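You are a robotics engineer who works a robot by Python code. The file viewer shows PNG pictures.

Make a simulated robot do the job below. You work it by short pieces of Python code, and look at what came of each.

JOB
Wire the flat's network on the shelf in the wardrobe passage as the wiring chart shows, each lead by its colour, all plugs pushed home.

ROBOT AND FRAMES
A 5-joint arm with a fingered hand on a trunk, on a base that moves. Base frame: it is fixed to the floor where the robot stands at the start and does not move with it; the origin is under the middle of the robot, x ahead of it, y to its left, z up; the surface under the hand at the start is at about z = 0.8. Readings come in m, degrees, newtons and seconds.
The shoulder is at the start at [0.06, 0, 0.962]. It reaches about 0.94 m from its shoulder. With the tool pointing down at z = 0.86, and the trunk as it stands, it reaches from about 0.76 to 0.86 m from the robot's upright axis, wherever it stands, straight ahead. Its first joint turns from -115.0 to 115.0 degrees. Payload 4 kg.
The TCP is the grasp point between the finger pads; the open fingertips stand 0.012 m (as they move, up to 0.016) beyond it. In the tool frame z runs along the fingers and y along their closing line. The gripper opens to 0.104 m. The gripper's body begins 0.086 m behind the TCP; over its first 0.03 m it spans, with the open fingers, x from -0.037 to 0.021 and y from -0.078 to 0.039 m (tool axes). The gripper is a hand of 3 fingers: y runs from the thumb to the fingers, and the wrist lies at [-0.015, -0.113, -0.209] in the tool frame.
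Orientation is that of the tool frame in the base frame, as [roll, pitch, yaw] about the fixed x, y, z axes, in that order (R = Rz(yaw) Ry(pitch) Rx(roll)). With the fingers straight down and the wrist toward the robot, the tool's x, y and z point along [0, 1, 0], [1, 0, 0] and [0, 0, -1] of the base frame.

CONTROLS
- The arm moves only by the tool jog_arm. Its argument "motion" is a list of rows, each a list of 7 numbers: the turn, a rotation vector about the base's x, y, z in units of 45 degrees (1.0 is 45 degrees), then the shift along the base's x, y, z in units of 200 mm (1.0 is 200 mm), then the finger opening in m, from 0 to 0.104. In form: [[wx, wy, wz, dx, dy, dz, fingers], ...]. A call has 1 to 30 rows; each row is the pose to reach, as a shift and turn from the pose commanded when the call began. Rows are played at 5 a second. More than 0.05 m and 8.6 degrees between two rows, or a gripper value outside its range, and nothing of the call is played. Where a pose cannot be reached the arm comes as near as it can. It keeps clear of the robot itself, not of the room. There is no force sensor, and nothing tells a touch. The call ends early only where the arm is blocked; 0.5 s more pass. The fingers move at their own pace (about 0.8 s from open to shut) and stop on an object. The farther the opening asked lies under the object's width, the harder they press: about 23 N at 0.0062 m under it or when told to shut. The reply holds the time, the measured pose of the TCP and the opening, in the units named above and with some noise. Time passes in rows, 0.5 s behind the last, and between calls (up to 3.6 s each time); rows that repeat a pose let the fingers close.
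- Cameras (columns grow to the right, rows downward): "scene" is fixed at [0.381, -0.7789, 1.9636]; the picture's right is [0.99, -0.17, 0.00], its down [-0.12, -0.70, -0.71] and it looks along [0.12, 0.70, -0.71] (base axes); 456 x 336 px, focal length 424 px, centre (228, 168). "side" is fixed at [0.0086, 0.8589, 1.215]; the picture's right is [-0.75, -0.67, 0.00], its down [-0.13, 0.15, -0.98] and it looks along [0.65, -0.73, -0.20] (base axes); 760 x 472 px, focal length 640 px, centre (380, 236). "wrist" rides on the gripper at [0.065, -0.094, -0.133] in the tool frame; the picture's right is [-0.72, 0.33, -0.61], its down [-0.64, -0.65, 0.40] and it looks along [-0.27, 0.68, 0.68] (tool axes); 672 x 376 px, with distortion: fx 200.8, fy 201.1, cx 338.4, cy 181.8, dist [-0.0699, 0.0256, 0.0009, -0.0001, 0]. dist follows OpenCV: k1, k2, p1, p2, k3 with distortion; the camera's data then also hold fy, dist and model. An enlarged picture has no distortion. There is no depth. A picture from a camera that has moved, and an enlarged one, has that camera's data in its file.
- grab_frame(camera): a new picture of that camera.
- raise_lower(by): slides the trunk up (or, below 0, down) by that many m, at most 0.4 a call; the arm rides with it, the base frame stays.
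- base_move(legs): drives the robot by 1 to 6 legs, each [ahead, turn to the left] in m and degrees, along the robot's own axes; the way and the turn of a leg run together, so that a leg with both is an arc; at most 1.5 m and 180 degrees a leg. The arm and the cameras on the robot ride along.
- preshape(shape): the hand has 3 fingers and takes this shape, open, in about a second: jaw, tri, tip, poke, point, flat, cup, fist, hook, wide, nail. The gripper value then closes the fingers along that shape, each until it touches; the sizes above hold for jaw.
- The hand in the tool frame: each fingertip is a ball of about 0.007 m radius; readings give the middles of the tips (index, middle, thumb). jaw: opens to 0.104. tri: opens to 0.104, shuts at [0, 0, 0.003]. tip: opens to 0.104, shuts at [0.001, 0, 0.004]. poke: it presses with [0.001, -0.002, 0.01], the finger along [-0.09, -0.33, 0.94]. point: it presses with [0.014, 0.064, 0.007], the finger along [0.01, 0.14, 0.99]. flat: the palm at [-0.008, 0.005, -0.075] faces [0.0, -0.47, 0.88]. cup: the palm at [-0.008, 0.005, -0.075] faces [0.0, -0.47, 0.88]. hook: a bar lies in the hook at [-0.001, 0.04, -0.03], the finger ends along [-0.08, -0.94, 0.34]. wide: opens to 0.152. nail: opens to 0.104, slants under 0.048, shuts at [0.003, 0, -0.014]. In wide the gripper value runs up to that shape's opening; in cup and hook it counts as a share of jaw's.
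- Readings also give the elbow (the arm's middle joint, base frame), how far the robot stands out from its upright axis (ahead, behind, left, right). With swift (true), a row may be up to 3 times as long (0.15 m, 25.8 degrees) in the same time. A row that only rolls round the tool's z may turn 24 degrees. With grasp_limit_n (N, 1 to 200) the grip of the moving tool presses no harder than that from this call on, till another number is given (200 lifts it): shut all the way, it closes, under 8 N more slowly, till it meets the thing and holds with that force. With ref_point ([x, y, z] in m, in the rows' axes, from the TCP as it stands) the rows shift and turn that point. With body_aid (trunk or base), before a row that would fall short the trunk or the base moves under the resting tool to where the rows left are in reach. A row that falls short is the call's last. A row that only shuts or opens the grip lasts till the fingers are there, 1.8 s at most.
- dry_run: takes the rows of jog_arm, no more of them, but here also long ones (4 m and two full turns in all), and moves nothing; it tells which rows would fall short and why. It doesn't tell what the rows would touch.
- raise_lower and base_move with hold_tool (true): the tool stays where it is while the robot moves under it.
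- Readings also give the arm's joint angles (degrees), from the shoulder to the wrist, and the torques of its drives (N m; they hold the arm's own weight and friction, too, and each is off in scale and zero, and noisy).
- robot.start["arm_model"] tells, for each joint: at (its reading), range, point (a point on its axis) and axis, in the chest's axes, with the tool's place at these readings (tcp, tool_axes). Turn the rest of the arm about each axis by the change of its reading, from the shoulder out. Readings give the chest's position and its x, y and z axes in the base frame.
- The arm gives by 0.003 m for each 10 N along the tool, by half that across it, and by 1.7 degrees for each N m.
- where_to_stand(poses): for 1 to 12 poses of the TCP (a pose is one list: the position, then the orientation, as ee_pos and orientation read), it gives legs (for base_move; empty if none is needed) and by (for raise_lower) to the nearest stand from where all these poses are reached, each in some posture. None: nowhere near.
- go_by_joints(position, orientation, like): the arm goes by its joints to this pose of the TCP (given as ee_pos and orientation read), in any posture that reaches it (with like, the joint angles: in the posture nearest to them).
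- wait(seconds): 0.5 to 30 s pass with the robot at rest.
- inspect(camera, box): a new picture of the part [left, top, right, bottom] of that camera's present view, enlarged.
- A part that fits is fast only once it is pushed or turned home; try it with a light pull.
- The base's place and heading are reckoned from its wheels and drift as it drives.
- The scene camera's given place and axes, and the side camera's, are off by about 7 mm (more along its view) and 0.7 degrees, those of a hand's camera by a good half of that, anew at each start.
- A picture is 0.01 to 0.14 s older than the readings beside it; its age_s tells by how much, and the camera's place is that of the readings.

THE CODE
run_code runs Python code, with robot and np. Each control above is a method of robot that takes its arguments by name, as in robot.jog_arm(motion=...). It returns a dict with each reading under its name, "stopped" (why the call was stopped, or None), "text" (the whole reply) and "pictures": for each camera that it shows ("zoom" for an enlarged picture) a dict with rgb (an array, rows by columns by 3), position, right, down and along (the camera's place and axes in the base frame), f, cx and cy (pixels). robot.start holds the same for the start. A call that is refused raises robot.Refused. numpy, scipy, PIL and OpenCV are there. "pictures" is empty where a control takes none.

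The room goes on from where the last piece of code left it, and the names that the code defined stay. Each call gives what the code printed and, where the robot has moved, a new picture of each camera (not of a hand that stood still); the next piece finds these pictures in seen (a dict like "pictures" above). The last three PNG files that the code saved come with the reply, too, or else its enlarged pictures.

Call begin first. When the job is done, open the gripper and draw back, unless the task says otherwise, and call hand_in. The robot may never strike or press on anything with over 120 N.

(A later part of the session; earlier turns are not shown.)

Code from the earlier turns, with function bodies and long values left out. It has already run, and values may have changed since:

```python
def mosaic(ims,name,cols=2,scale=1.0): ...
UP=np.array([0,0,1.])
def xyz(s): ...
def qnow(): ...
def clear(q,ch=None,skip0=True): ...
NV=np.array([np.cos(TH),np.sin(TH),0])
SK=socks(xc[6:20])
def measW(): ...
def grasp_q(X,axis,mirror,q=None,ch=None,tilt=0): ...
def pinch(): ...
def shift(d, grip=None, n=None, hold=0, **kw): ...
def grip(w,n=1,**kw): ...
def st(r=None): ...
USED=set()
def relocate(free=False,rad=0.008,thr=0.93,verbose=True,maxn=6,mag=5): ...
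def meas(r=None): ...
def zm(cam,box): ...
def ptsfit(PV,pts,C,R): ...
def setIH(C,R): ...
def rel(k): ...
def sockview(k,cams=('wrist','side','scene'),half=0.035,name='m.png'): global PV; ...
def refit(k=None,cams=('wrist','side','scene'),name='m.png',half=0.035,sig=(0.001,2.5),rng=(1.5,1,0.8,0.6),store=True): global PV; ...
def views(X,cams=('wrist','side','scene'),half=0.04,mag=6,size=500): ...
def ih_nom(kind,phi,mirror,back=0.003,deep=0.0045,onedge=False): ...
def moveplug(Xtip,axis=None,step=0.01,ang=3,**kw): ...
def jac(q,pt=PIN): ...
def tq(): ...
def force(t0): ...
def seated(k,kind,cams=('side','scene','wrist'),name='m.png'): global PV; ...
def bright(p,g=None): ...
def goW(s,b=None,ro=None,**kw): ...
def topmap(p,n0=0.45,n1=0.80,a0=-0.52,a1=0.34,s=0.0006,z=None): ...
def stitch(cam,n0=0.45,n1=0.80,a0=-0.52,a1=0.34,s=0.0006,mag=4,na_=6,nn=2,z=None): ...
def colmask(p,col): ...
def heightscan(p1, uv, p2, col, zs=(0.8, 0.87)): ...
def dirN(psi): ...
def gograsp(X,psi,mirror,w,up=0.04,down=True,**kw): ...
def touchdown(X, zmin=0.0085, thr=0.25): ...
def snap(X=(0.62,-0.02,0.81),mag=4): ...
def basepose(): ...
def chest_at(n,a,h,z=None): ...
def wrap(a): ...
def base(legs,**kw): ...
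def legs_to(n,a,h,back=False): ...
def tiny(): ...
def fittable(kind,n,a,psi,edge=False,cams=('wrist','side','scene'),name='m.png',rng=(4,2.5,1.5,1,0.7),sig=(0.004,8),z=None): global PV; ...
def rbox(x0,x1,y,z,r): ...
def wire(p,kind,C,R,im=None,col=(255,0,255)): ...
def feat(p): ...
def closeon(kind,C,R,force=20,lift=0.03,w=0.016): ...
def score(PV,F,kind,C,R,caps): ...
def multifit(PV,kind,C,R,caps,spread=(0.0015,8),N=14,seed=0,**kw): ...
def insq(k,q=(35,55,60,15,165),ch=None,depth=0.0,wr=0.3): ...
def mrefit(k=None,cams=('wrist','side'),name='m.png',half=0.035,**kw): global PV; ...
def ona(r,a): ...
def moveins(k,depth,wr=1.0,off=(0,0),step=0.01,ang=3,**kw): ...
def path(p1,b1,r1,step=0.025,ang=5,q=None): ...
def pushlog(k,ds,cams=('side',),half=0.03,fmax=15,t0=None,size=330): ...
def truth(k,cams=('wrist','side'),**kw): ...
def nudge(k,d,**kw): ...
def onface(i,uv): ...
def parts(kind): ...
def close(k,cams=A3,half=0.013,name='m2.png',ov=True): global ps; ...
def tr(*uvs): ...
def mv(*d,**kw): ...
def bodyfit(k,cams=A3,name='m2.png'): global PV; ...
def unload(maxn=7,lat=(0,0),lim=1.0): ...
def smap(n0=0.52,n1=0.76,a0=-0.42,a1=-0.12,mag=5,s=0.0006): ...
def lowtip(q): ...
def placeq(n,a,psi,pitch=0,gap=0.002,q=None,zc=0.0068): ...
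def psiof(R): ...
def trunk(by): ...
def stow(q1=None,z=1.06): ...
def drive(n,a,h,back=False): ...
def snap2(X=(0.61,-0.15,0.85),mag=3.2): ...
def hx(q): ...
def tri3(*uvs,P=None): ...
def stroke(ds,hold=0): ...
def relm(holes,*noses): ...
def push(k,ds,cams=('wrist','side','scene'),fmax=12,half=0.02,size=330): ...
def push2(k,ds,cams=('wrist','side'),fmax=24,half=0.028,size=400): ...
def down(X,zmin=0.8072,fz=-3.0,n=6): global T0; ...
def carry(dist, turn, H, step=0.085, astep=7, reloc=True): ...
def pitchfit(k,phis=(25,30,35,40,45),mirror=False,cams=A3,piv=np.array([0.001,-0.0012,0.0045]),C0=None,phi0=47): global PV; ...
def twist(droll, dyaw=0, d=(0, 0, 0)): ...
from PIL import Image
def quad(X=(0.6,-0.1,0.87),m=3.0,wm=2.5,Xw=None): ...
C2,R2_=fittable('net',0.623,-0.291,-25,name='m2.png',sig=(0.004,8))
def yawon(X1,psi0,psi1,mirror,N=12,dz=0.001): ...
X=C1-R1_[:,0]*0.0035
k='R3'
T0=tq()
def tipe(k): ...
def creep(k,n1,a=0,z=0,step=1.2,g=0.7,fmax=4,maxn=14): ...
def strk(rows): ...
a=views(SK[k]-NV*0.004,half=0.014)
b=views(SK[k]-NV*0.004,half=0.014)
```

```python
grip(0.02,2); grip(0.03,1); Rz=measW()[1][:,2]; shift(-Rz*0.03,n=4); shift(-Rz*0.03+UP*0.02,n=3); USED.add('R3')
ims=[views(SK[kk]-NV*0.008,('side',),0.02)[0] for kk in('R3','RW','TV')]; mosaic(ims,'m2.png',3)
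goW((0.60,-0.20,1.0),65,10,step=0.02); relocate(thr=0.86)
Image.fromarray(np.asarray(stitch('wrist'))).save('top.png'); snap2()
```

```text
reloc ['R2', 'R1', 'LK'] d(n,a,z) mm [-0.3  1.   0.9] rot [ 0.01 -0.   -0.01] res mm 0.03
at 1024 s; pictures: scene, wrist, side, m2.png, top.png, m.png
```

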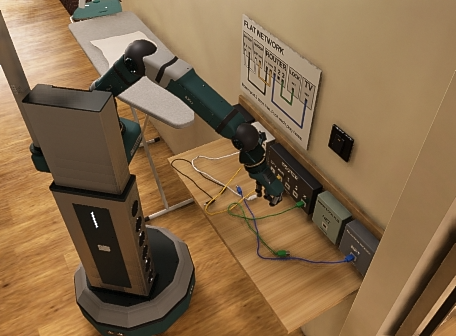

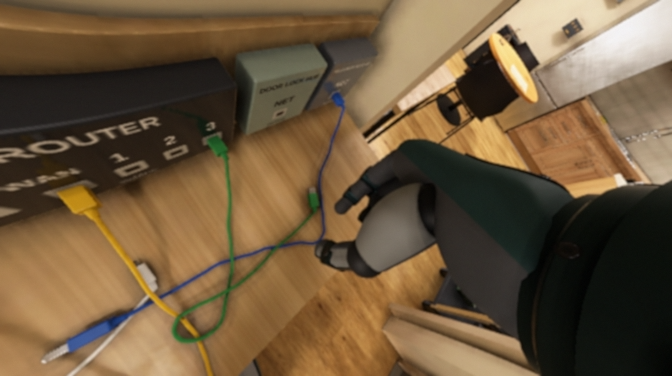

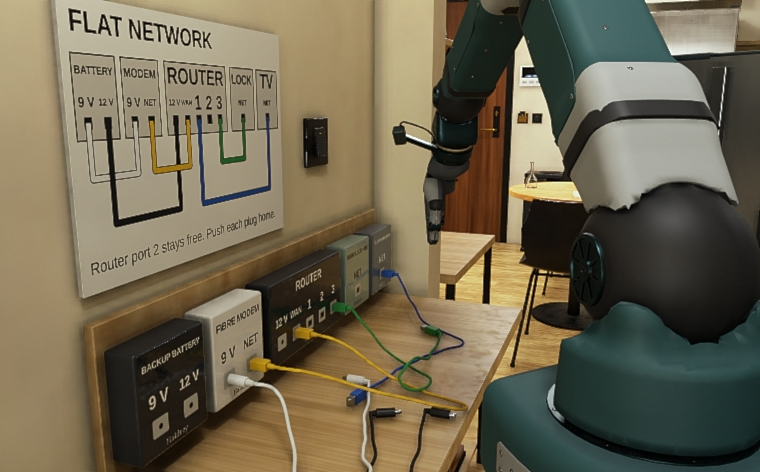

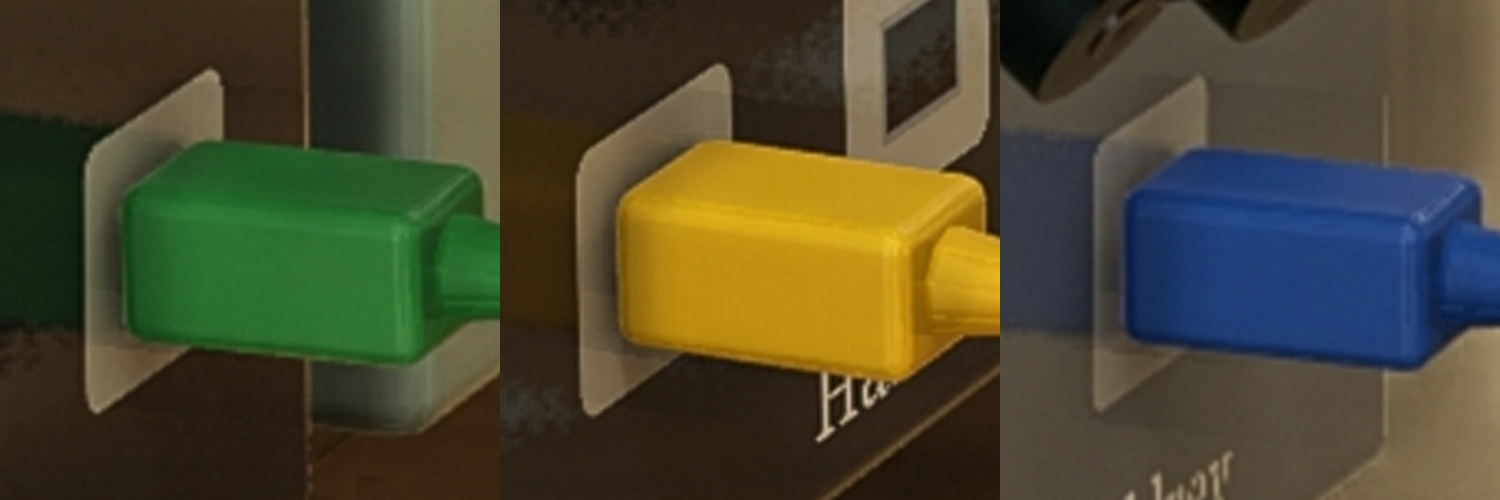

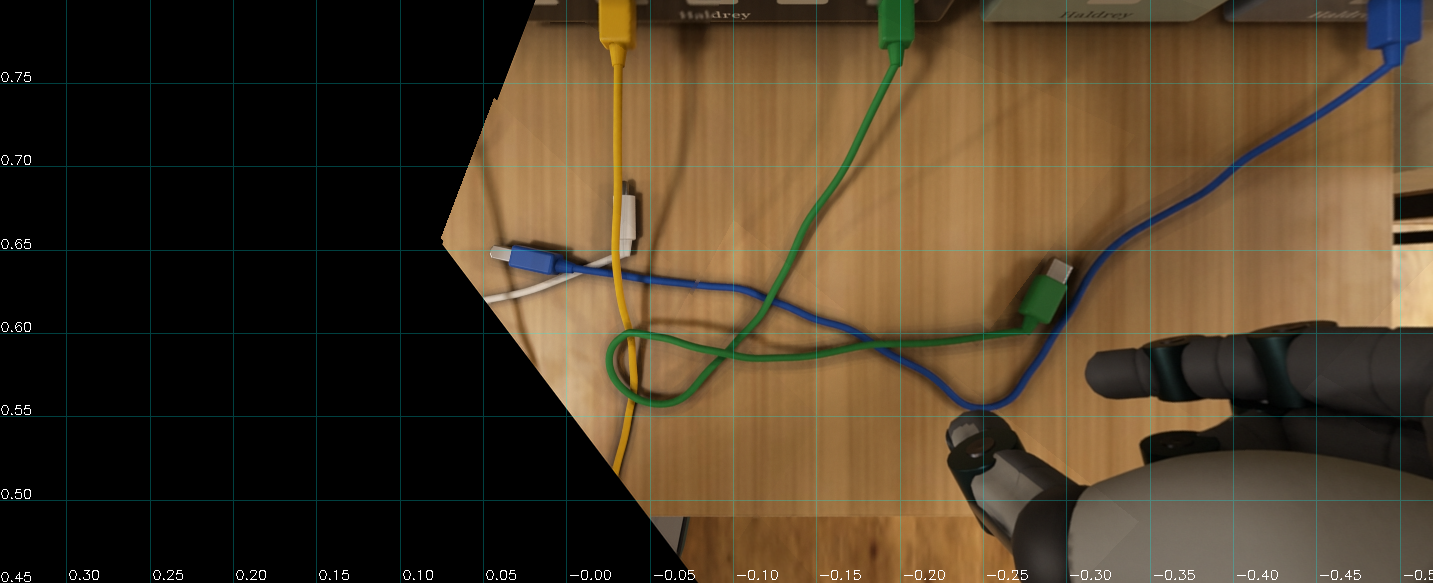

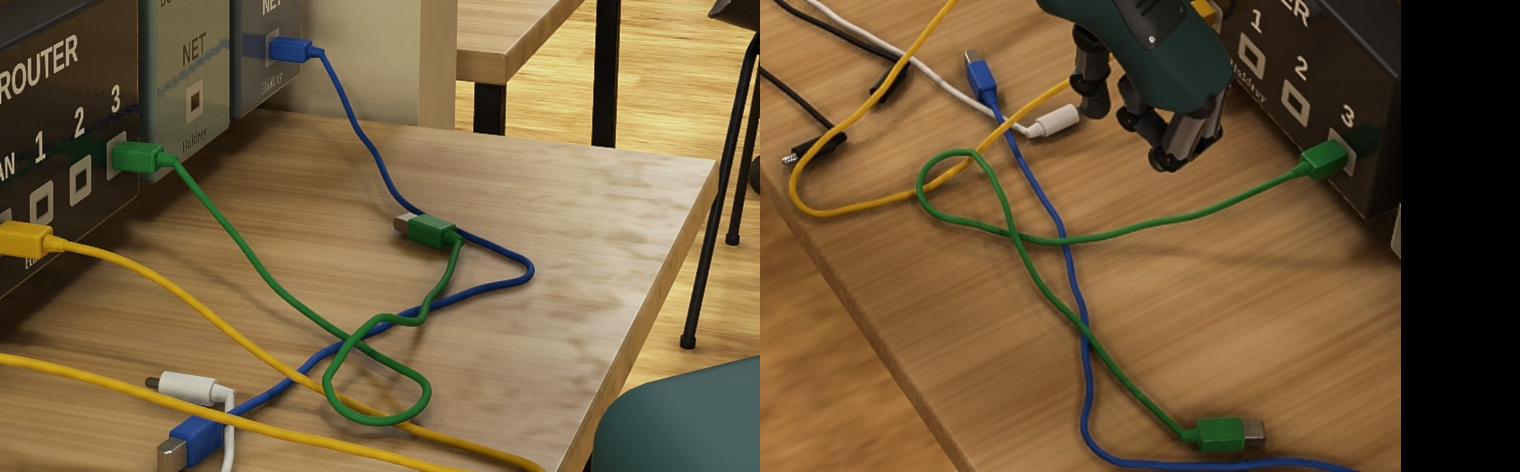

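```python
goW((0.60,-0.25,0.90),55,30,step=0.02); relocate(thr=0.86)
C2,R2_=fittable('net',0.622,-0.286,-22)
X=C2.copy(); X[2]=0.8095
for psi in(-22,-18,-14,-10,-6): 
    q,phi,e=grasp_q(X,dirN(psi),False,np.array([105,55,90,-25,55.])); print(psi,q.round(0),round(phi,1),round(e,2),clear(q))
```

```text
Traceback (most recent call last):
  File "code250", line 1, in <module>
    goW((0.60,-0.25,0.90),55,30,step=0.02); relocate(thr=0.86)
    ~~~^^^^^^^^^^^^^^^^^^^^^^^^^^^^^^^^^^^
  File "code48", line 5, in goW
    r=go(toO(xyz(s)),b,ro,**kw); sync(); return r
  File "code10", line 47, in go
    return playq(path(np.asarray(p1,float)-off,b1,r1,step,ang),grip,**kw)
                 ~~~~^^^^^^^^^^^^^^^^^^^^^^^^^^^^^^^^^^^^^^^^^
  File "code70", line 6, in path
    if e>1e-4: raise Exception('unreachable %s %s'%(qe,e))
               ^^^^^^^^^^^^^^^^^^^^^^^^^^^^^^^^^^^^^^^^^^^
Exception: unreachable [112.      45.9832  86.6697  12.3528  30.    ] 0.018199738657418647
at 1024 s; pictures: none, as the robot has not moved
```

```python
base([[0,-20]]); goW((0.60,-0.22,0.95),60,20,step=0.025); relocate(thr=0.86,free=True,rad=0.02,mag=3.5)
goW((0.60,-0.25,0.90),55,30,step=0.02); relocate(thr=0.86)
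C2,R2_=fittable('net',0.622,-0.286,-22)
X=C2.copy(); X[2]=0.8095
for psi in(-22,-18,-14,-10,-6): 
    q,phi,e=grasp_q(X,dirN(psi),False,np.array([90,55,90,-25,55.])); print(psi,q.round(0),round(phi,1),round(e,2),clear(q))
```

```text
base [ 0.246  0.3   28.921] dt 1.6  []
reloc ['R2', 'R1', 'LK'] d(n,a,z) mm [-2.2 -1.7 -0.9] rot [-0.01  0.02 -0.22] res mm 0.03
reloc ['LK'] d(n,a,z) mm [-0.9  1.6  0.1] rot [0.01 0.   0.01] res mm 0.01
n,a,z [ 0.6207 -0.2843  0.805 ] psi -27.3 pitch 0.2 roll -1.1
-22 [ 94.  61.  96. -38.  65.] 51.9 0.0 (np.float64(0.0121), 'h3', 'shelf')
-18 [ 94.  59.  95. -28.  57.] 43.3 0.0 (np.float64(0.0185), 'h3', 'shelf')
-14 [ 94.  58.  92. -20.  51.] 36.6 0.0 (np.float64(0.0232), 'h3', 'shelf')
-10 [ 94.  57.  90. -14.  45.] 31.2 0.0 (np.float64(0.0268), 'h3', 'shelf')
-6 [94. 57. 88. -9. 40.] 26.5 0.0 (np.float64(0.0297), 'h3', 'shelf')
at 1029 s; pictures: scene, wrist, side, m.png
```

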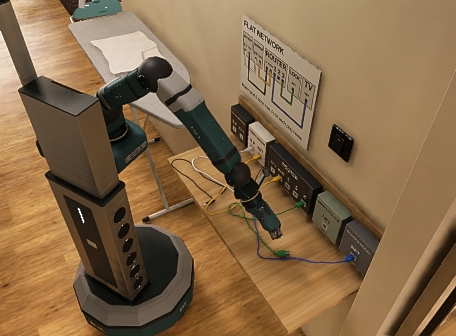

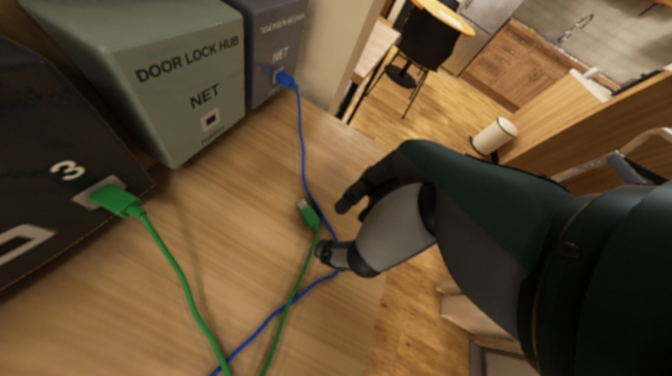

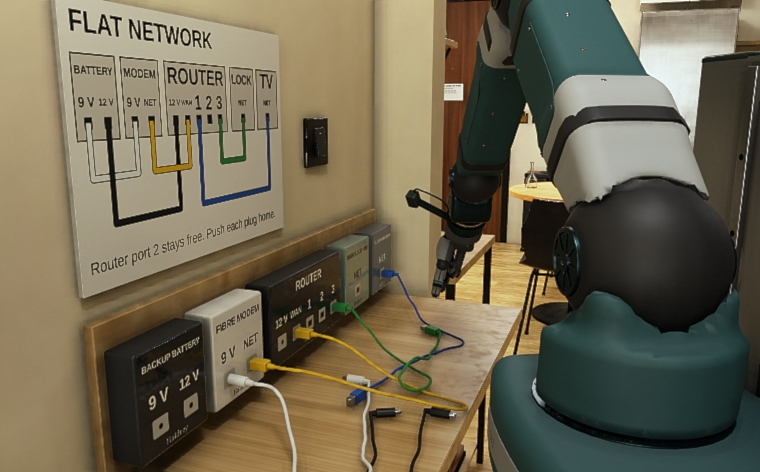

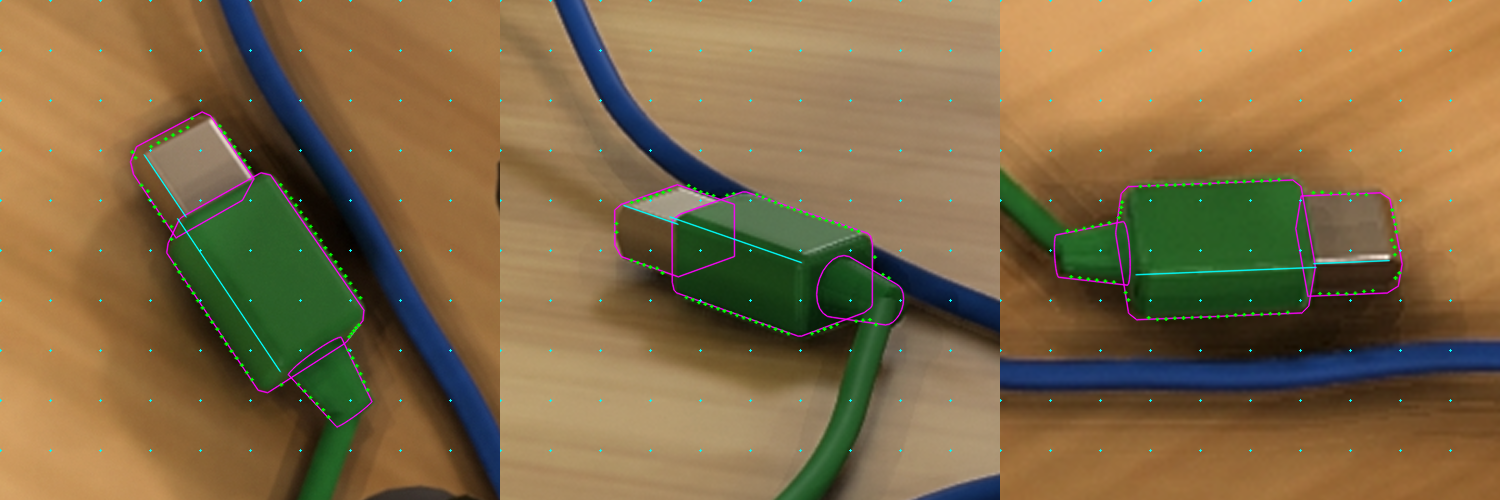

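```python
X=C2+R2_[:,0]*0.0; X[2]=0.810
gograsp(X,-19,False,0.024,up=0.035); down(X,zmin=0.8103,n=3)
grip(0.019,2); grip(0.0,grasp_limit_n=3); st(); a=views(pinch(),half=0.035)
yawon(xyz((0.655,-0.275,0)),-19,-13,False,6,dz=-0.0005)
b=views(pinch(),half=0.035); mosaic(a+b,'m.png',3)
```

```text
q [ 94.4  59.   95.1 -29.7  59.2] phi 45.2 err 0.00 (np.float64(0.0176), 'h3', 'shelf')
[ 0.6199 -0.2839  0.812 ] [ 0.9 -1.7 -1.1]
[ 0.6211 -0.285   0.8084] [0.3 0.  0.1]
pinch [ 0.6209 -0.285   0.8087] w 0.0159 tips [[-0.4, 13.4, 3.9], [0.3, -13.9, 2.2]] tq [ -0.3  -14.49  -5.81  -0.93  -0.05] 
end q [ 91.4  59.   90.9 -22.   54.2] phi 39.8 (np.float64(0.022), 'h3', 'shelf')
pinch [ 0.6553 -0.2741  0.8101] w 0.0151 tips [[-0.4, 13.4, 3.9], [-0.9, -13.1, 2.8]] tq [ -0.5  -14.45  -5.77  -0.83   0.01]
at 1038 s; pictures: scene, wrist, side, m.png
```

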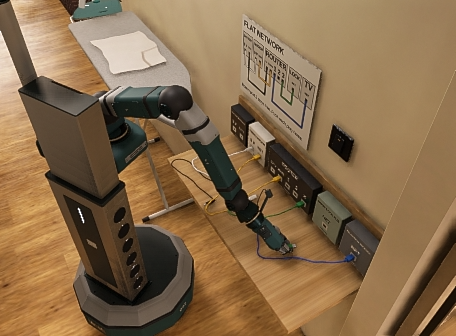

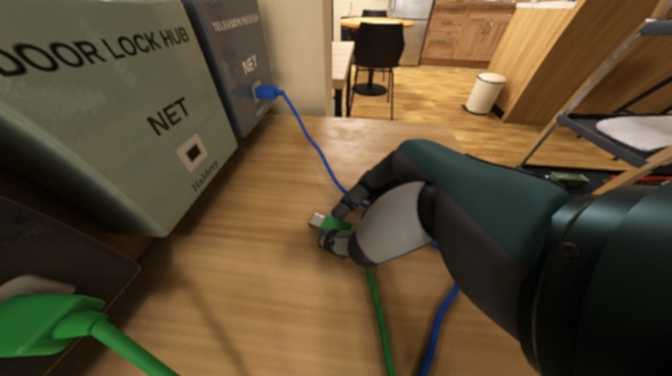

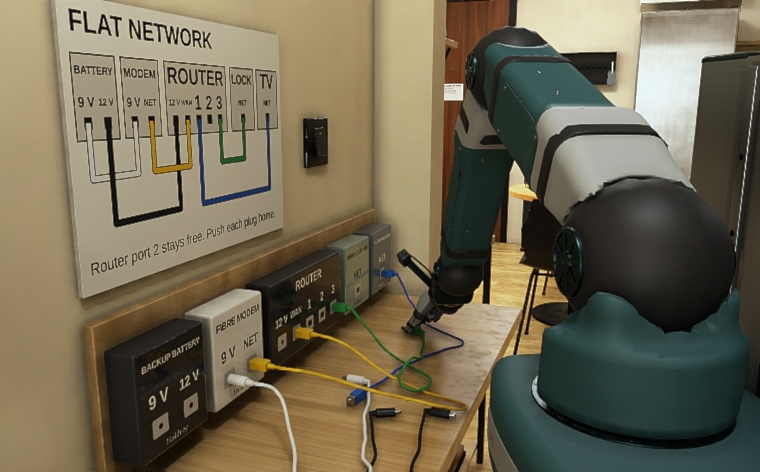

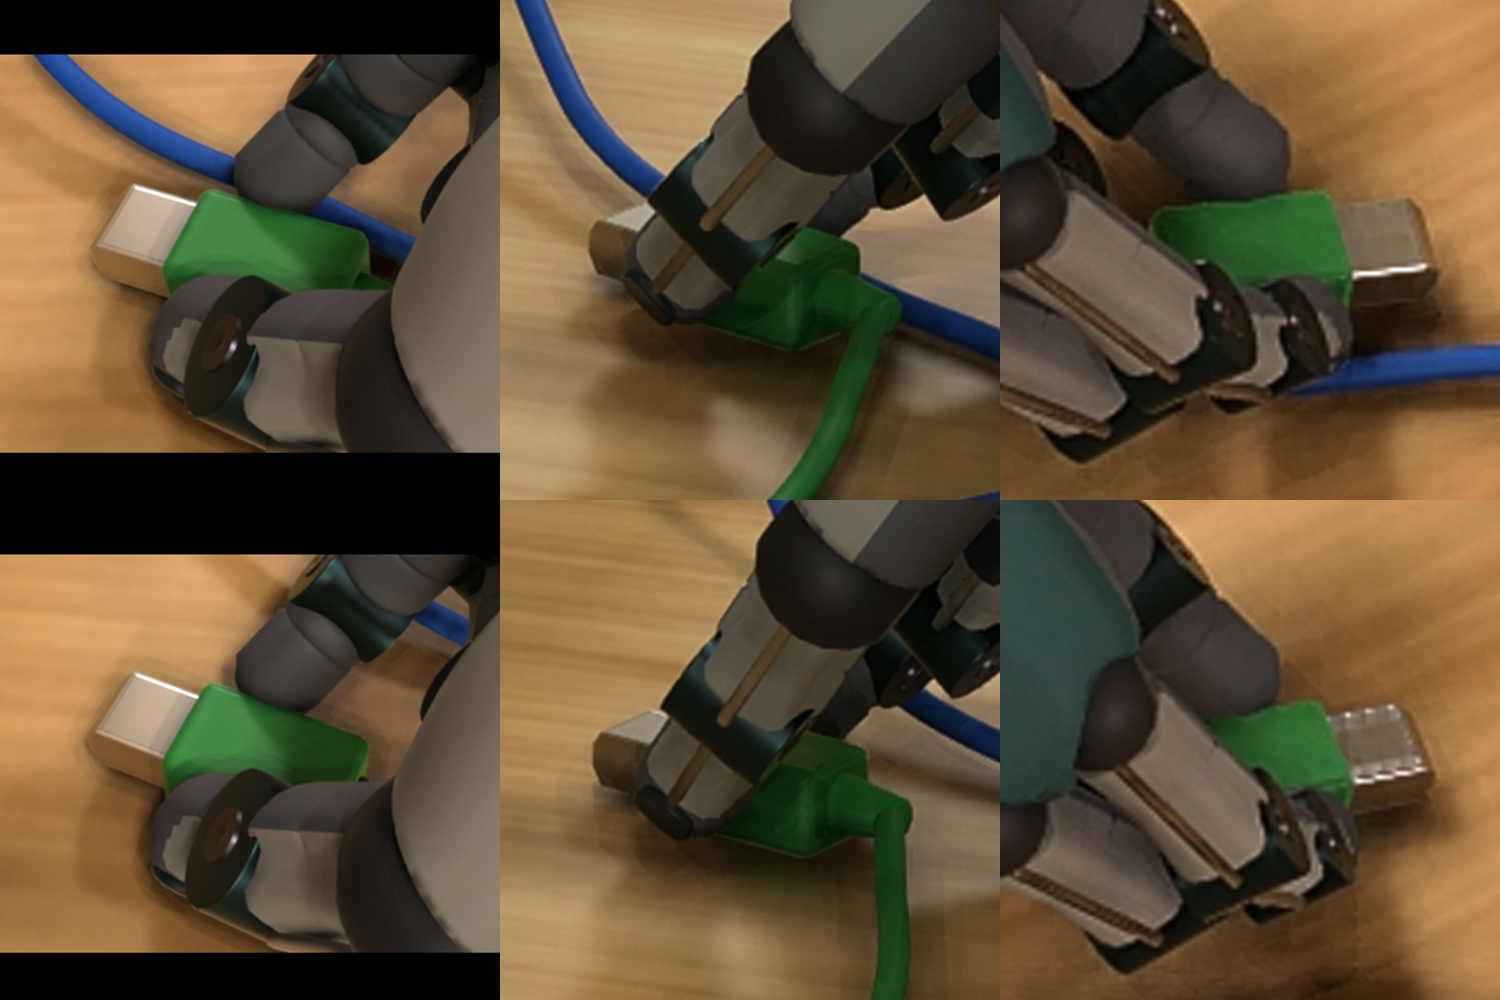

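```python
yawon(xyz((0.68,-0.28,0)),-13,-4,False,6,dz=-0.001)
grip(0.020,2); grip(0.026,1,grasp_limit_n=12); shift(UP*0.012,n=2); relocate(thr=0.86)
C2,R2_=fittable('net',0.68,-0.281,-14); st()
X=C2-R2_[:,0]*0.0045; X[2]=0.8075; print(grasp_q(X,R2_[:,0],False))
ih_nom('net',43,False); n0,a0,h0=basepose()
for d in(0,-0.05,-0.1,-0.15):
    b=(n0+d*np.cos(np.radians(h0)),a0+d*np.sin(np.radians(h0)),h0)
    ch=chest_at(*b); q,eu,e=insq('LK',qnow(),ch); print(d,np.round(b,3),q.round(0),eu,round(e,2),clear(q,ch))
```

```text
end q [89.7 60.4 81.7 -7.9 43.2] phi 29.4 (np.float64(0.0282), 'h3', 'shelf')
pinch [ 0.6792 -0.2806  0.8087] w 0.0152 tips [[0.2, 13.8, 3.2], [-0.9, -13.1, 2.8]] tq [  0.67 -14.01  -6.95  -0.76  -0.06] 
reloc ['LK'] d(n,a,z) mm [ 1.1 -1.5  1.5] rot [ 0.   -0.03 -0.01] res mm 0.01
n,a,z [ 0.6778 -0.2814  0.8049] psi -11.0 pitch 1.0 roll 0.5
pinch [ 0.6798 -0.2823  0.8213] w 0.0264 tips [[1.4, 19.8, 4.0], [0.8, -20.7, 2.4]] tq [ -0.01 -15.05  -7.44  -0.88  -0.04] 
(array([ 90.2735,  60.6276,  86.913 , -18.7665,  52.765 ]), np.float64(38.428041290456235), np.float64(4.3445692395085896e-13))
0 [ 0.246  0.3   28.758] [ 86.  61.  81. -25.  46.] [-12.5   1.6  -3.8] 0.28 (np.float64(0.0432), 'h8', 'dev')
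-0.05 [ 0.202  0.276 28.758] [ 82.  62.  78. -19.  50.] [-7.9  0.9 -2. ] 0.14 (np.float64(0.0442), 'h1', 'dev')
-0.1 [ 0.158  0.252 28.758] [ 79.  63.  73. -12.  54.] [-3.1  0.3 -0.6] 0.05 (np.float64(0.0441), 'h1', 'dev')
-0.15 [ 0.114  0.228 28.758] [75. 65. 66. -4. 59.] [ 1.7 -0.2  0.3] 0.02 (np.float64(0.044), 'h1', 'dev')
at 1043 s; pictures: scene, wrist, side, m.png
```

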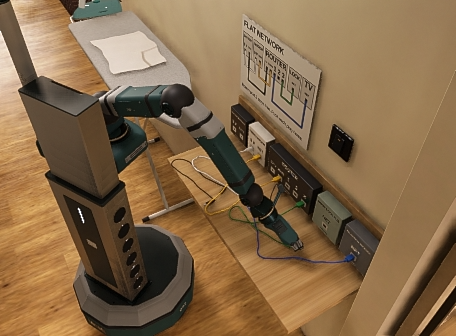

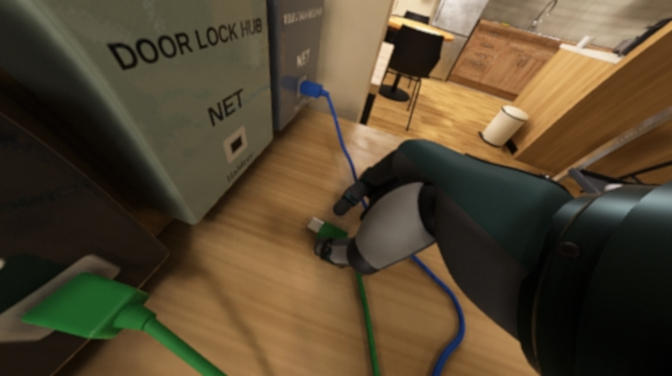

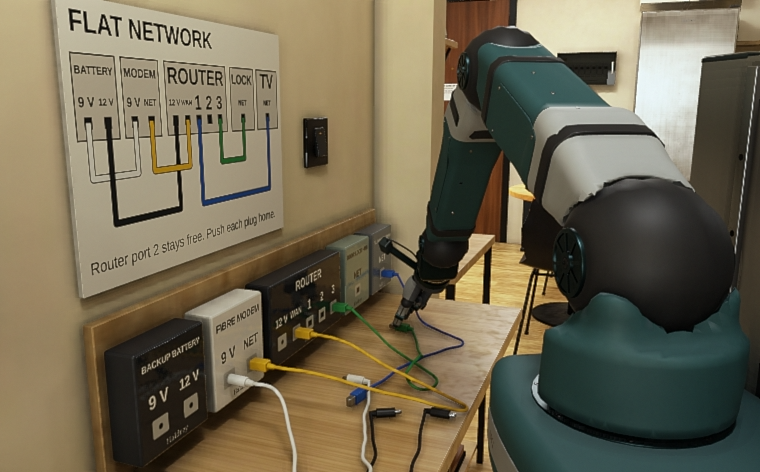

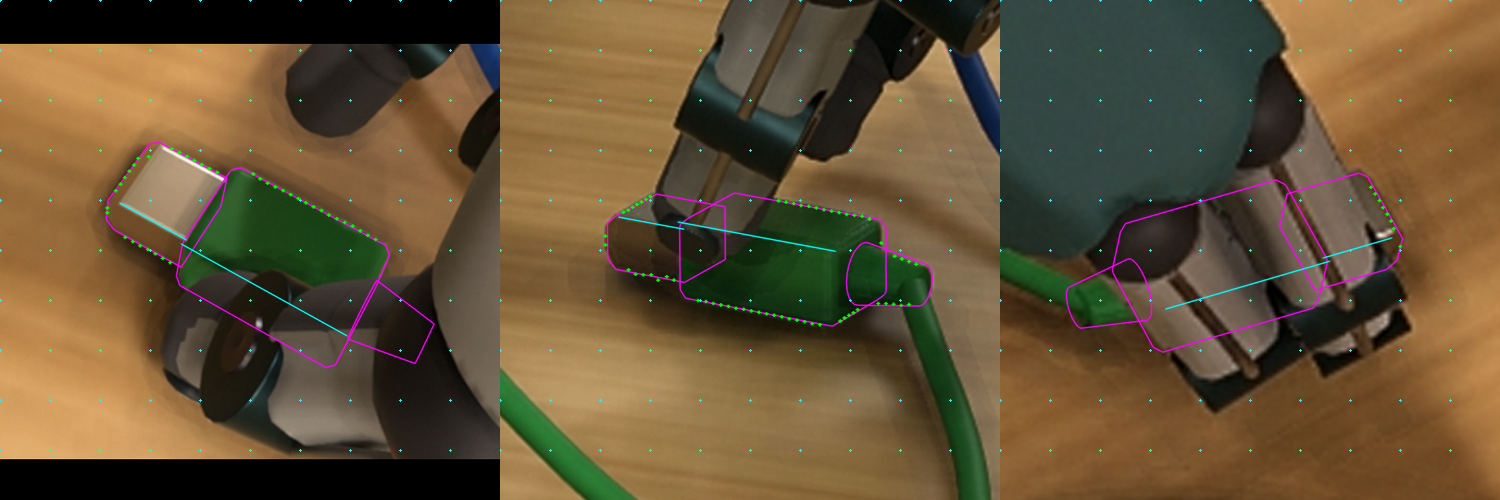

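```python
gograsp(X,-14,False,0.026,up=0.014); down(X)
closeon('net',C2,R2_,force=12,lift=0.035,w=0.019); grip(0,grasp_limit_n=22); robot.wait(seconds=1); relocate(thr=0.86); refit(); st()
k='LK'
for d in(0,-0.05,-0.1,-0.15):
    b=(n0+d*np.cos(np.radians(h0)),a0+d*np.sin(np.radians(h0)),h0)
    ch=chest_at(*b); q,eu,e=insq('LK',qnow(),ch); print(d,np.round(b,3),q.round(0),eu,round(e,2),clear(q,ch))
```

```text
q [ 90.3  61.4  88.7 -24.7  57.6] phi 43.6 err 0.00 (np.float64(0.0171), 'h3', 'shelf')
[ 0.6739 -0.2803  0.8111] [ 1.4 -1.3 -1.3]
[ 0.6739 -0.2804  0.8087] [ 0.9 -0.5 -0.4]
[ 0.6738 -0.2805  0.8086] [ 0.5  1.3 -1.5]
[ 0.6735 -0.2804  0.8085] [-2.5  3.4 -2.1]
[ 0.6722 -0.2802  0.8082] [-3.7  5.  -0.8]
[ 0.6723 -0.2802  0.8081] [-1.1  3.6 -4.8]
n,a,z [ 0.6778 -0.2814  0.8049] psi -11.0 pitch 1.0 roll 0.5 | in hand: C [ 1.9 -0.1 10.8] phi 44.7 skew -3.0
pinch [ 0.6748 -0.2811  0.8073] w 0.0187 tips [[1.5, 11.9, 2.9], [2.0, -13.4, 2.1]] tq [  0.18 -11.82  -3.6    0.05  -0.28] 
pinch [ 0.6726 -0.2811  0.8401] w 0.0166 tips [[0.2, 13.3, 3.1], [1.3, -14.4, 3.7]] tq [  0.18 -14.39  -7.1   -0.99  -0.08] 
reloc ['LK'] d(n,a,z) mm [ 1.4  0.6 -0.5] rot [-0.01  0.01  0.01] res mm 0.01
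n,a,z [ 0.6782 -0.2814  0.8368] psi -12.5 pitch 2.0 roll -0.6 | in hand: C [ 1.4 -0.2  9.2] phi 45.4 skew -1.4
pinch [ 0.6741 -0.2805  0.8392] w 0.0145 tips [[0.5, 13.1, 3.7], [0.6, -13.6, 3.5]] tq [ -0.23 -14.85  -6.51  -1.06  -0.02] 
0 [ 0.246  0.3   28.758] [ 86.  61.  83. -27.  49.] [-12.9   1.7  -4.2] 0.3 (np.float64(0.0474), 'h1', 'dev')
-0.05 [ 0.202  0.276 28.758] [ 82.  61.  79. -21.  53.] [-8.3  1.  -2.2] 0.16 (np.float64(0.0475), 'h1', 'dev')
-0.1 [ 0.158  0.252 28.758] [ 79.  63.  74. -15.  57.] [-3.4  0.4 -0.8] 0.05 (np.float64(0.0474), 'h1', 'dev')
-0.15 [ 0.114  0.228 28.758] [75. 65. 68. -7. 61.] [ 1.4 -0.1  0.3] 0.02 (np.float64(0.0472), 'h1', 'dev')
at 1054 s; pictures: scene, wrist, side, m.png
```

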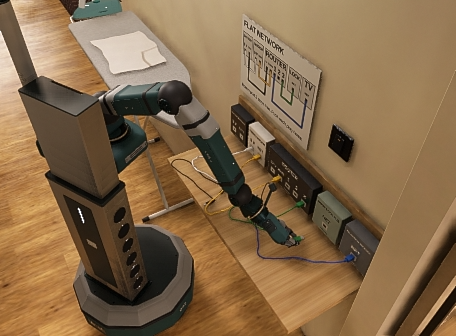

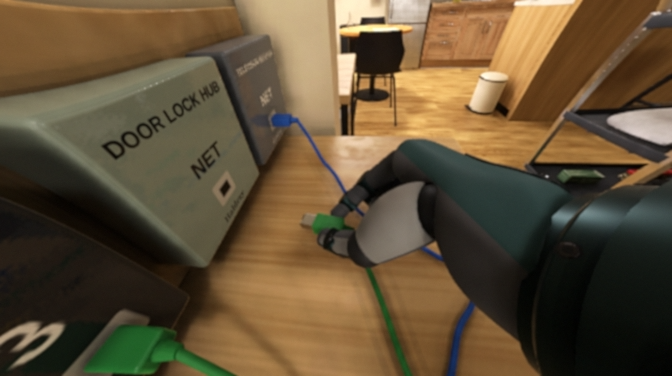

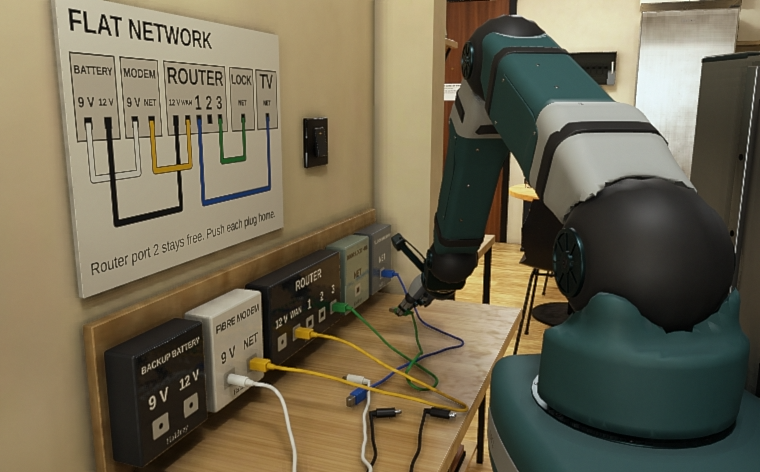

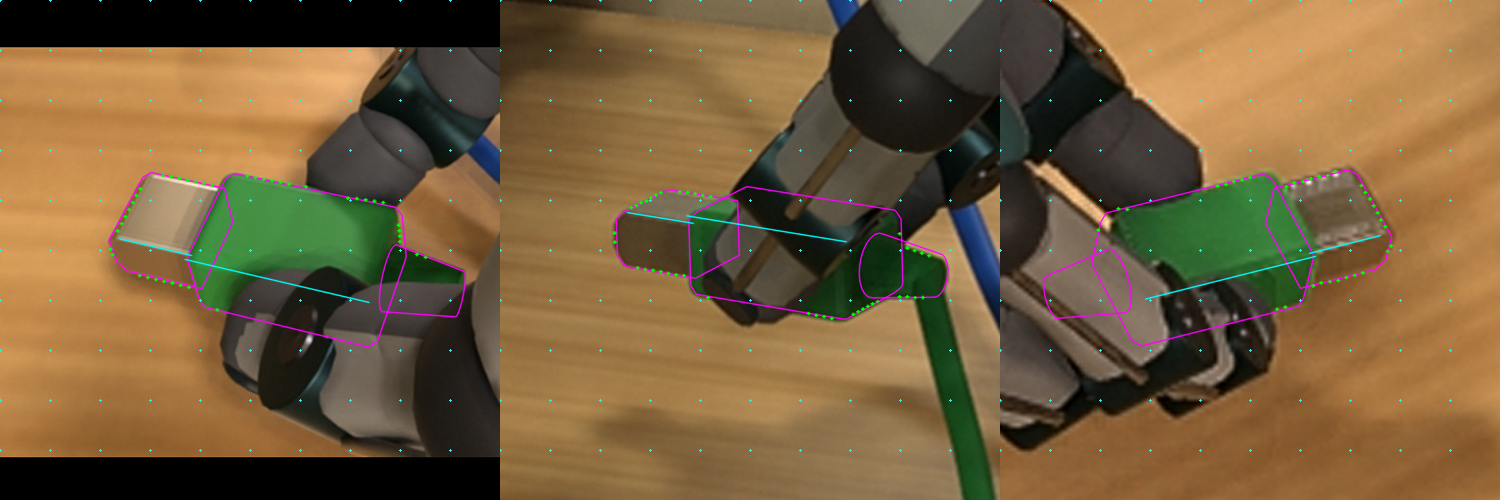

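```python
shift(xyz((0.675,-0.28,0.865))-pinch(),n=4)
carry(-0.13,0,(0.675,-0.285,0.865))
moveins(k,-0.04); moveins(k,-0.018); relocate(thr=0.86); refit(k); print(insq(k,qnow(),wr=1.0))
```

```text
reloc ['LK'] d(n,a,z) mm [-0.   0.6 -0.3] rot [0.   0.   0.01] res mm 0.0
base [ 0.132  0.238 28.684] q [ 80.2  55.8  86.3 -16.5  57.5] w 0.0151
reloc ['LK'] d(n,a,z) mm [ 0.5 -0.7  0.3] rot [ 0. -0. -0.] res mm 0.01
n,a,z [ 0.7324 -0.2983  0.865 ] psi -1.6 pitch -0.9 roll 0.5 | in hand: C [ 2.4 -0.3 10.1] phi 44.0 skew -0.9
tip-socket mm [-16.3  -1.4   1.6] psi -1.6 pitch -0.9 roll 0.5 w 0.0151 tq [ -0.19 -15.27  -8.35  -1.14  -0.05] tips [[0.4, 12.6, 3.2], [2.0, -13.5, 2.1]]
(array([76.8743, 63.6804, 70.2052, -8.9738, 57.8571]), array([ 0., -0.,  0.]), np.float64(0.0016939129848294945))
at 1064 s; pictures: scene, wrist, side, m.png
```

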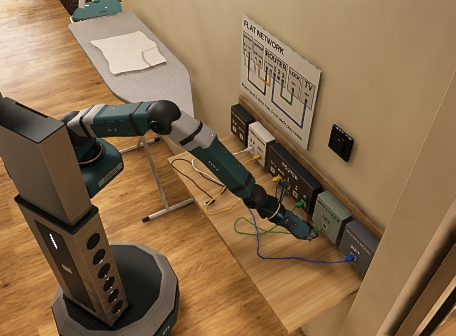

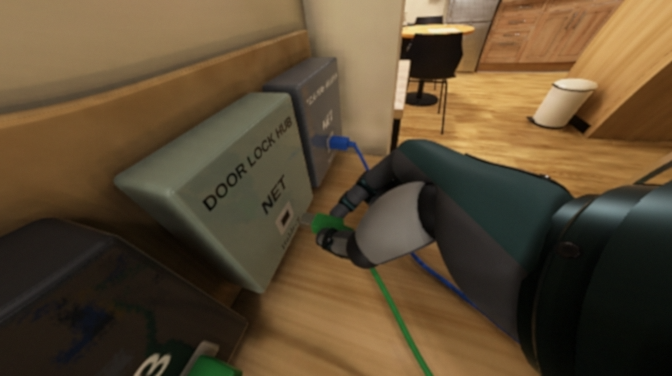

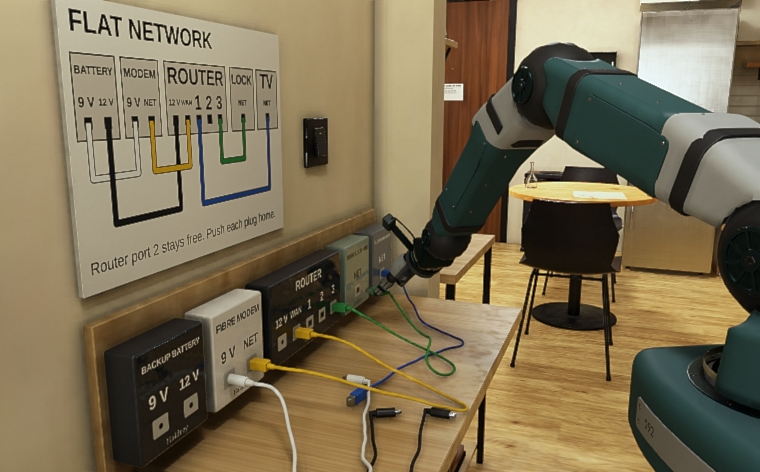

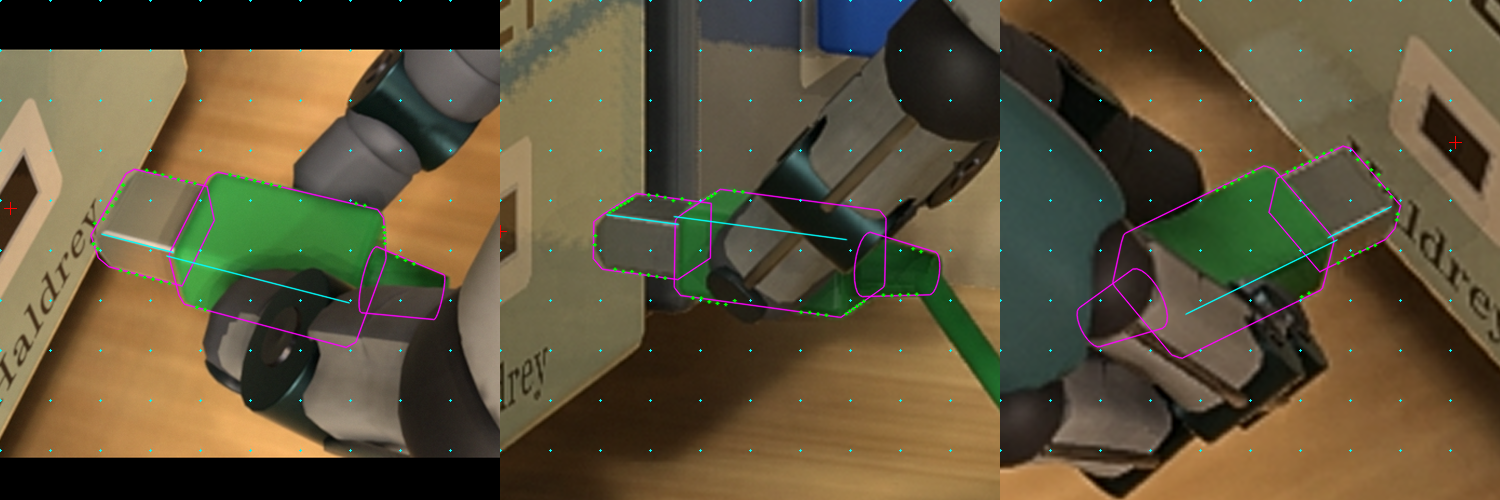

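```python
moveins(k,-0.009); T0=tq(); moveins(k,-0.0035); robot.wait(seconds=0.5); close(k,half=0.016)
```

```text
tip-socket mm [-3.5 -0.2  0.5] psi -0.3 pitch -0.1 roll 0.1 w 0.0151 tq [ -0.46 -16.12  -7.9   -1.15  -0.04] tips [[0.4, 12.6, 3.2], [2.0, -13.5, 2.1]]
   F [ 0.5 -0.5 -0.6]
at 1066 s; pictures: scene, wrist, side, m2.png
```

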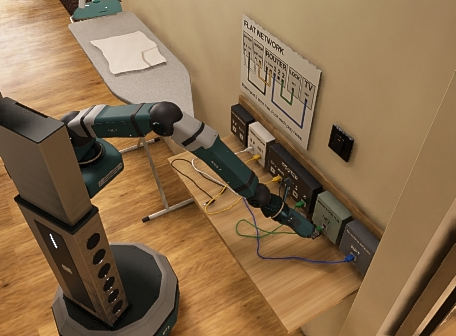

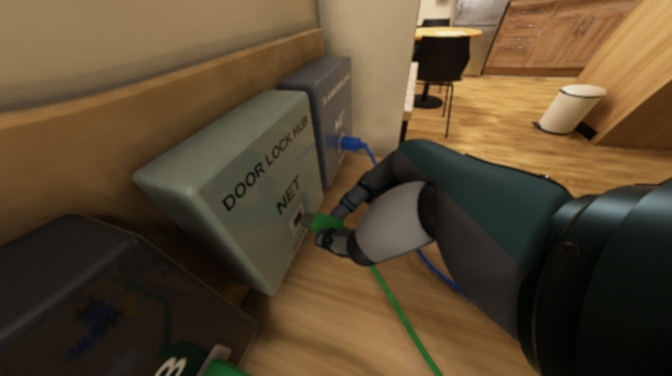

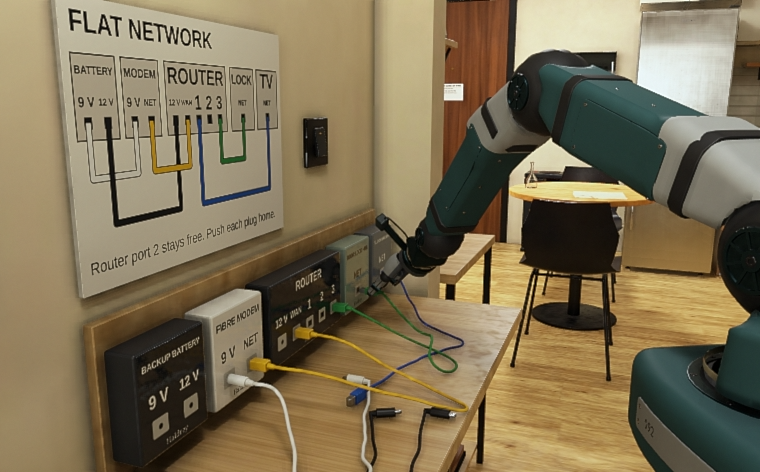

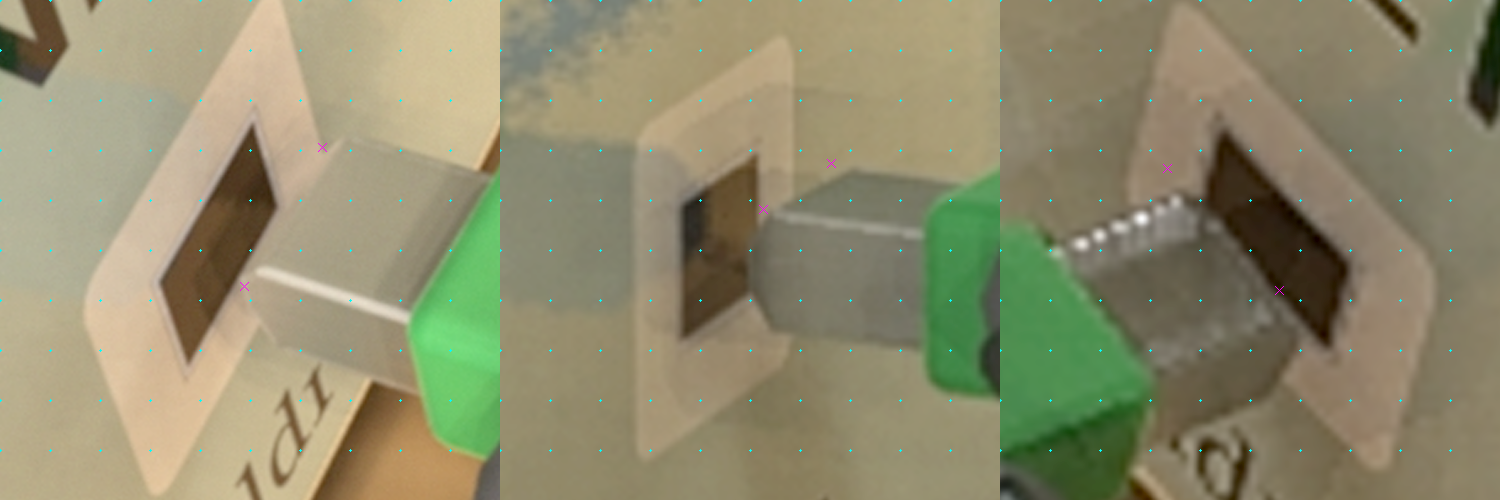

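```python
HL=[{'TL':(158,284),'TR':(254,119),'BL':(187,370)},{'TL':(180,207),'TR':(259,151),'BL':(181,342)},{'TL':(222,126),'TR':(353,269),'BR':(330,352)}]
m=relm(HL,[(258,271),(277,216),(183,194)],[(340,138),(350,169),(291,316)])
```

```text
offs [[-2.0, 1.0], [-0.0, -2.0], [-2.0, 2.0]]
offs [[-1.0, 1.0], [-1.0, -1.0], [-1.0, -0.0]]
offs [[3.0, 3.0], [1.0, 3.0], [0.0, -0.0]]
[-5.33  3.73  3.79] [0.12 0.23 0.15]
[-5.78 -7.34  3.86] [0.04 0.23 0.23]
mean [-5.56 -1.81  3.83]
at 1066 s; pictures: none, as the robot has not moved
```

```python
strk([(1.5,0.8,0.1),(3,1.4,0.1),(4,1.8,0.1),(4.6,2.3,0.1),(5.0,2.9,0.1),(5.4,2.2,0.1),(5.8,1.4,0.1),(6.3,1.8,0.1)])
close(k,half=0.016,ov=False)
```

```text
no socket seen
tip-socket mm [ 3.4  1.6 -0.2] psi 0.3 pitch 0.0 roll -0.0 w 0.0148 tq [ -0.78 -16.25  -8.12  -1.18   0.05] tips [[0.4, 12.6, 3.2], [3.5, -13.5, 2.2]]
   F [ 1.3 -0.5 -0.5]
at 1067 s; pictures: scene, wrist, side, m2.png
```

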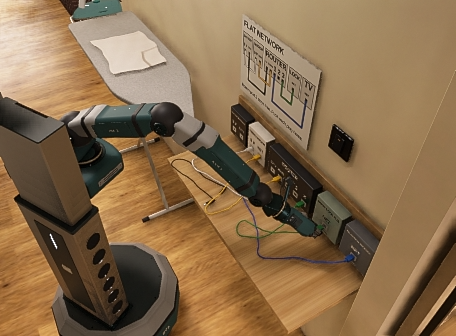

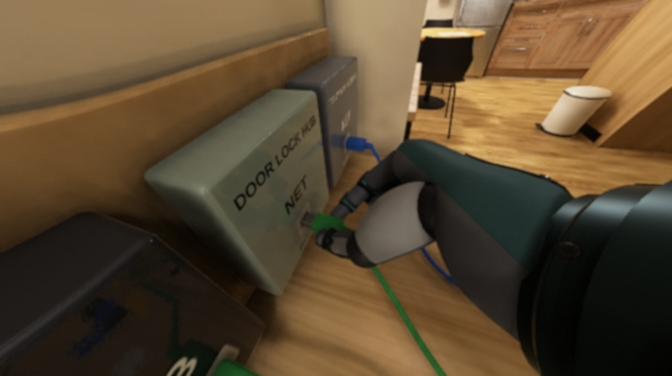

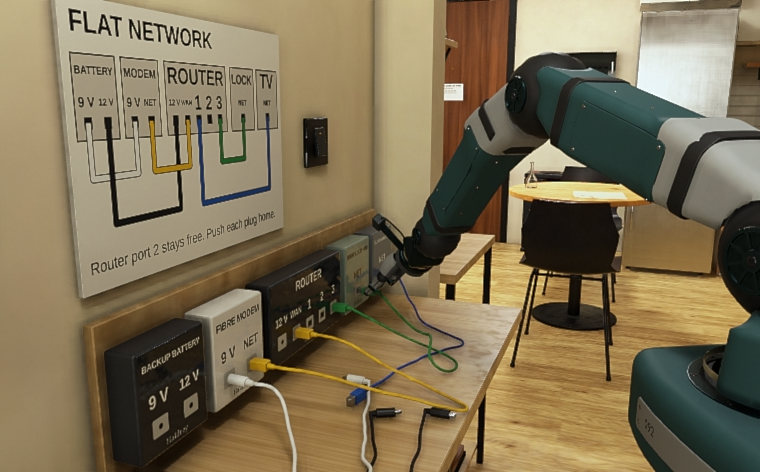

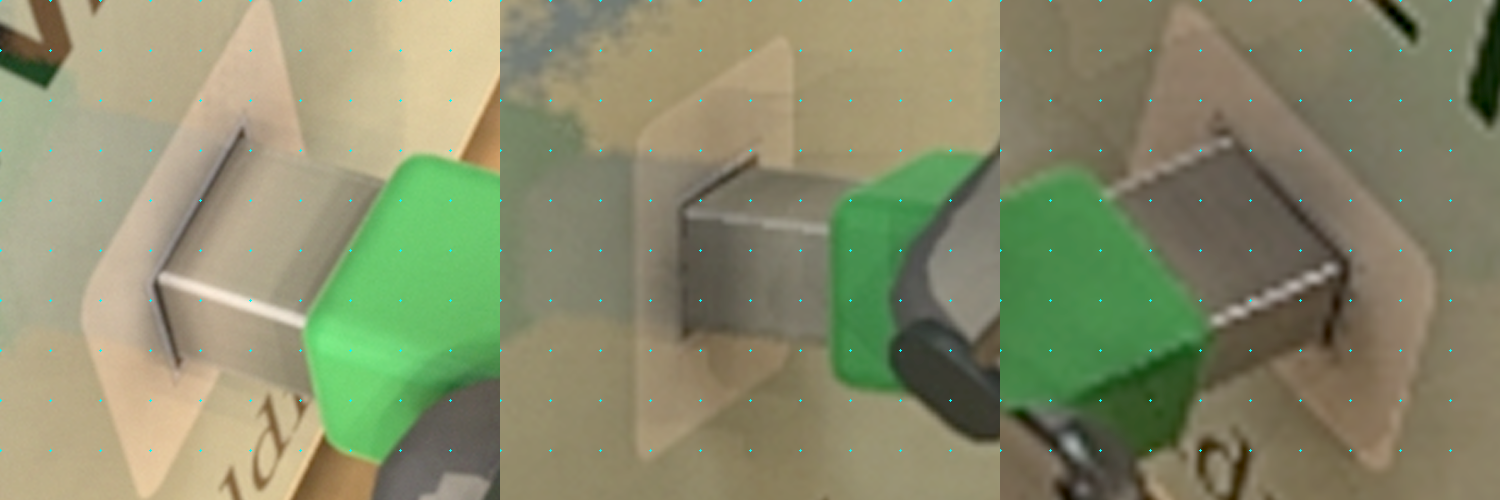

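```python
grip(0,grasp_limit_n=30); push(k,[(3,0,0),(2.5,0,0),(2.5,0,0),(2.5,0,0),(2.5,0,0),(2,0,0),(2,0,0),(2,0,0)],fmax=19.5)
```

```text
[6.4 1.2 1. ] F [ 3.9 -0.2 -0.8] w 0.0157
[8.  1.2 1.2] F [ 3.8 -1.4 -1.8] w 0.0138
[ 9.7  1.8 -0.8] F [ 5.8  0.9 -1. ] w 0.0138
[11.7 -0.5  1. ] F [ 9.1 -0.6 -1.8] w 0.0138
[11.7 -0.1  0.3] F [12.5  0.9 -1.4] w 0.0138
[15.5  1.3 -0.1] F [10.3 -0.2 -1.4] w 0.0138
[15.5  0.3  0.8] F [11.9  0.3 -1.1] w 0.0139
[17.2  1.1 -0.1] F [16.6 -0.5 -1.8] w 0.0139
at 1072 s; pictures: scene, wrist, side, m.png
```

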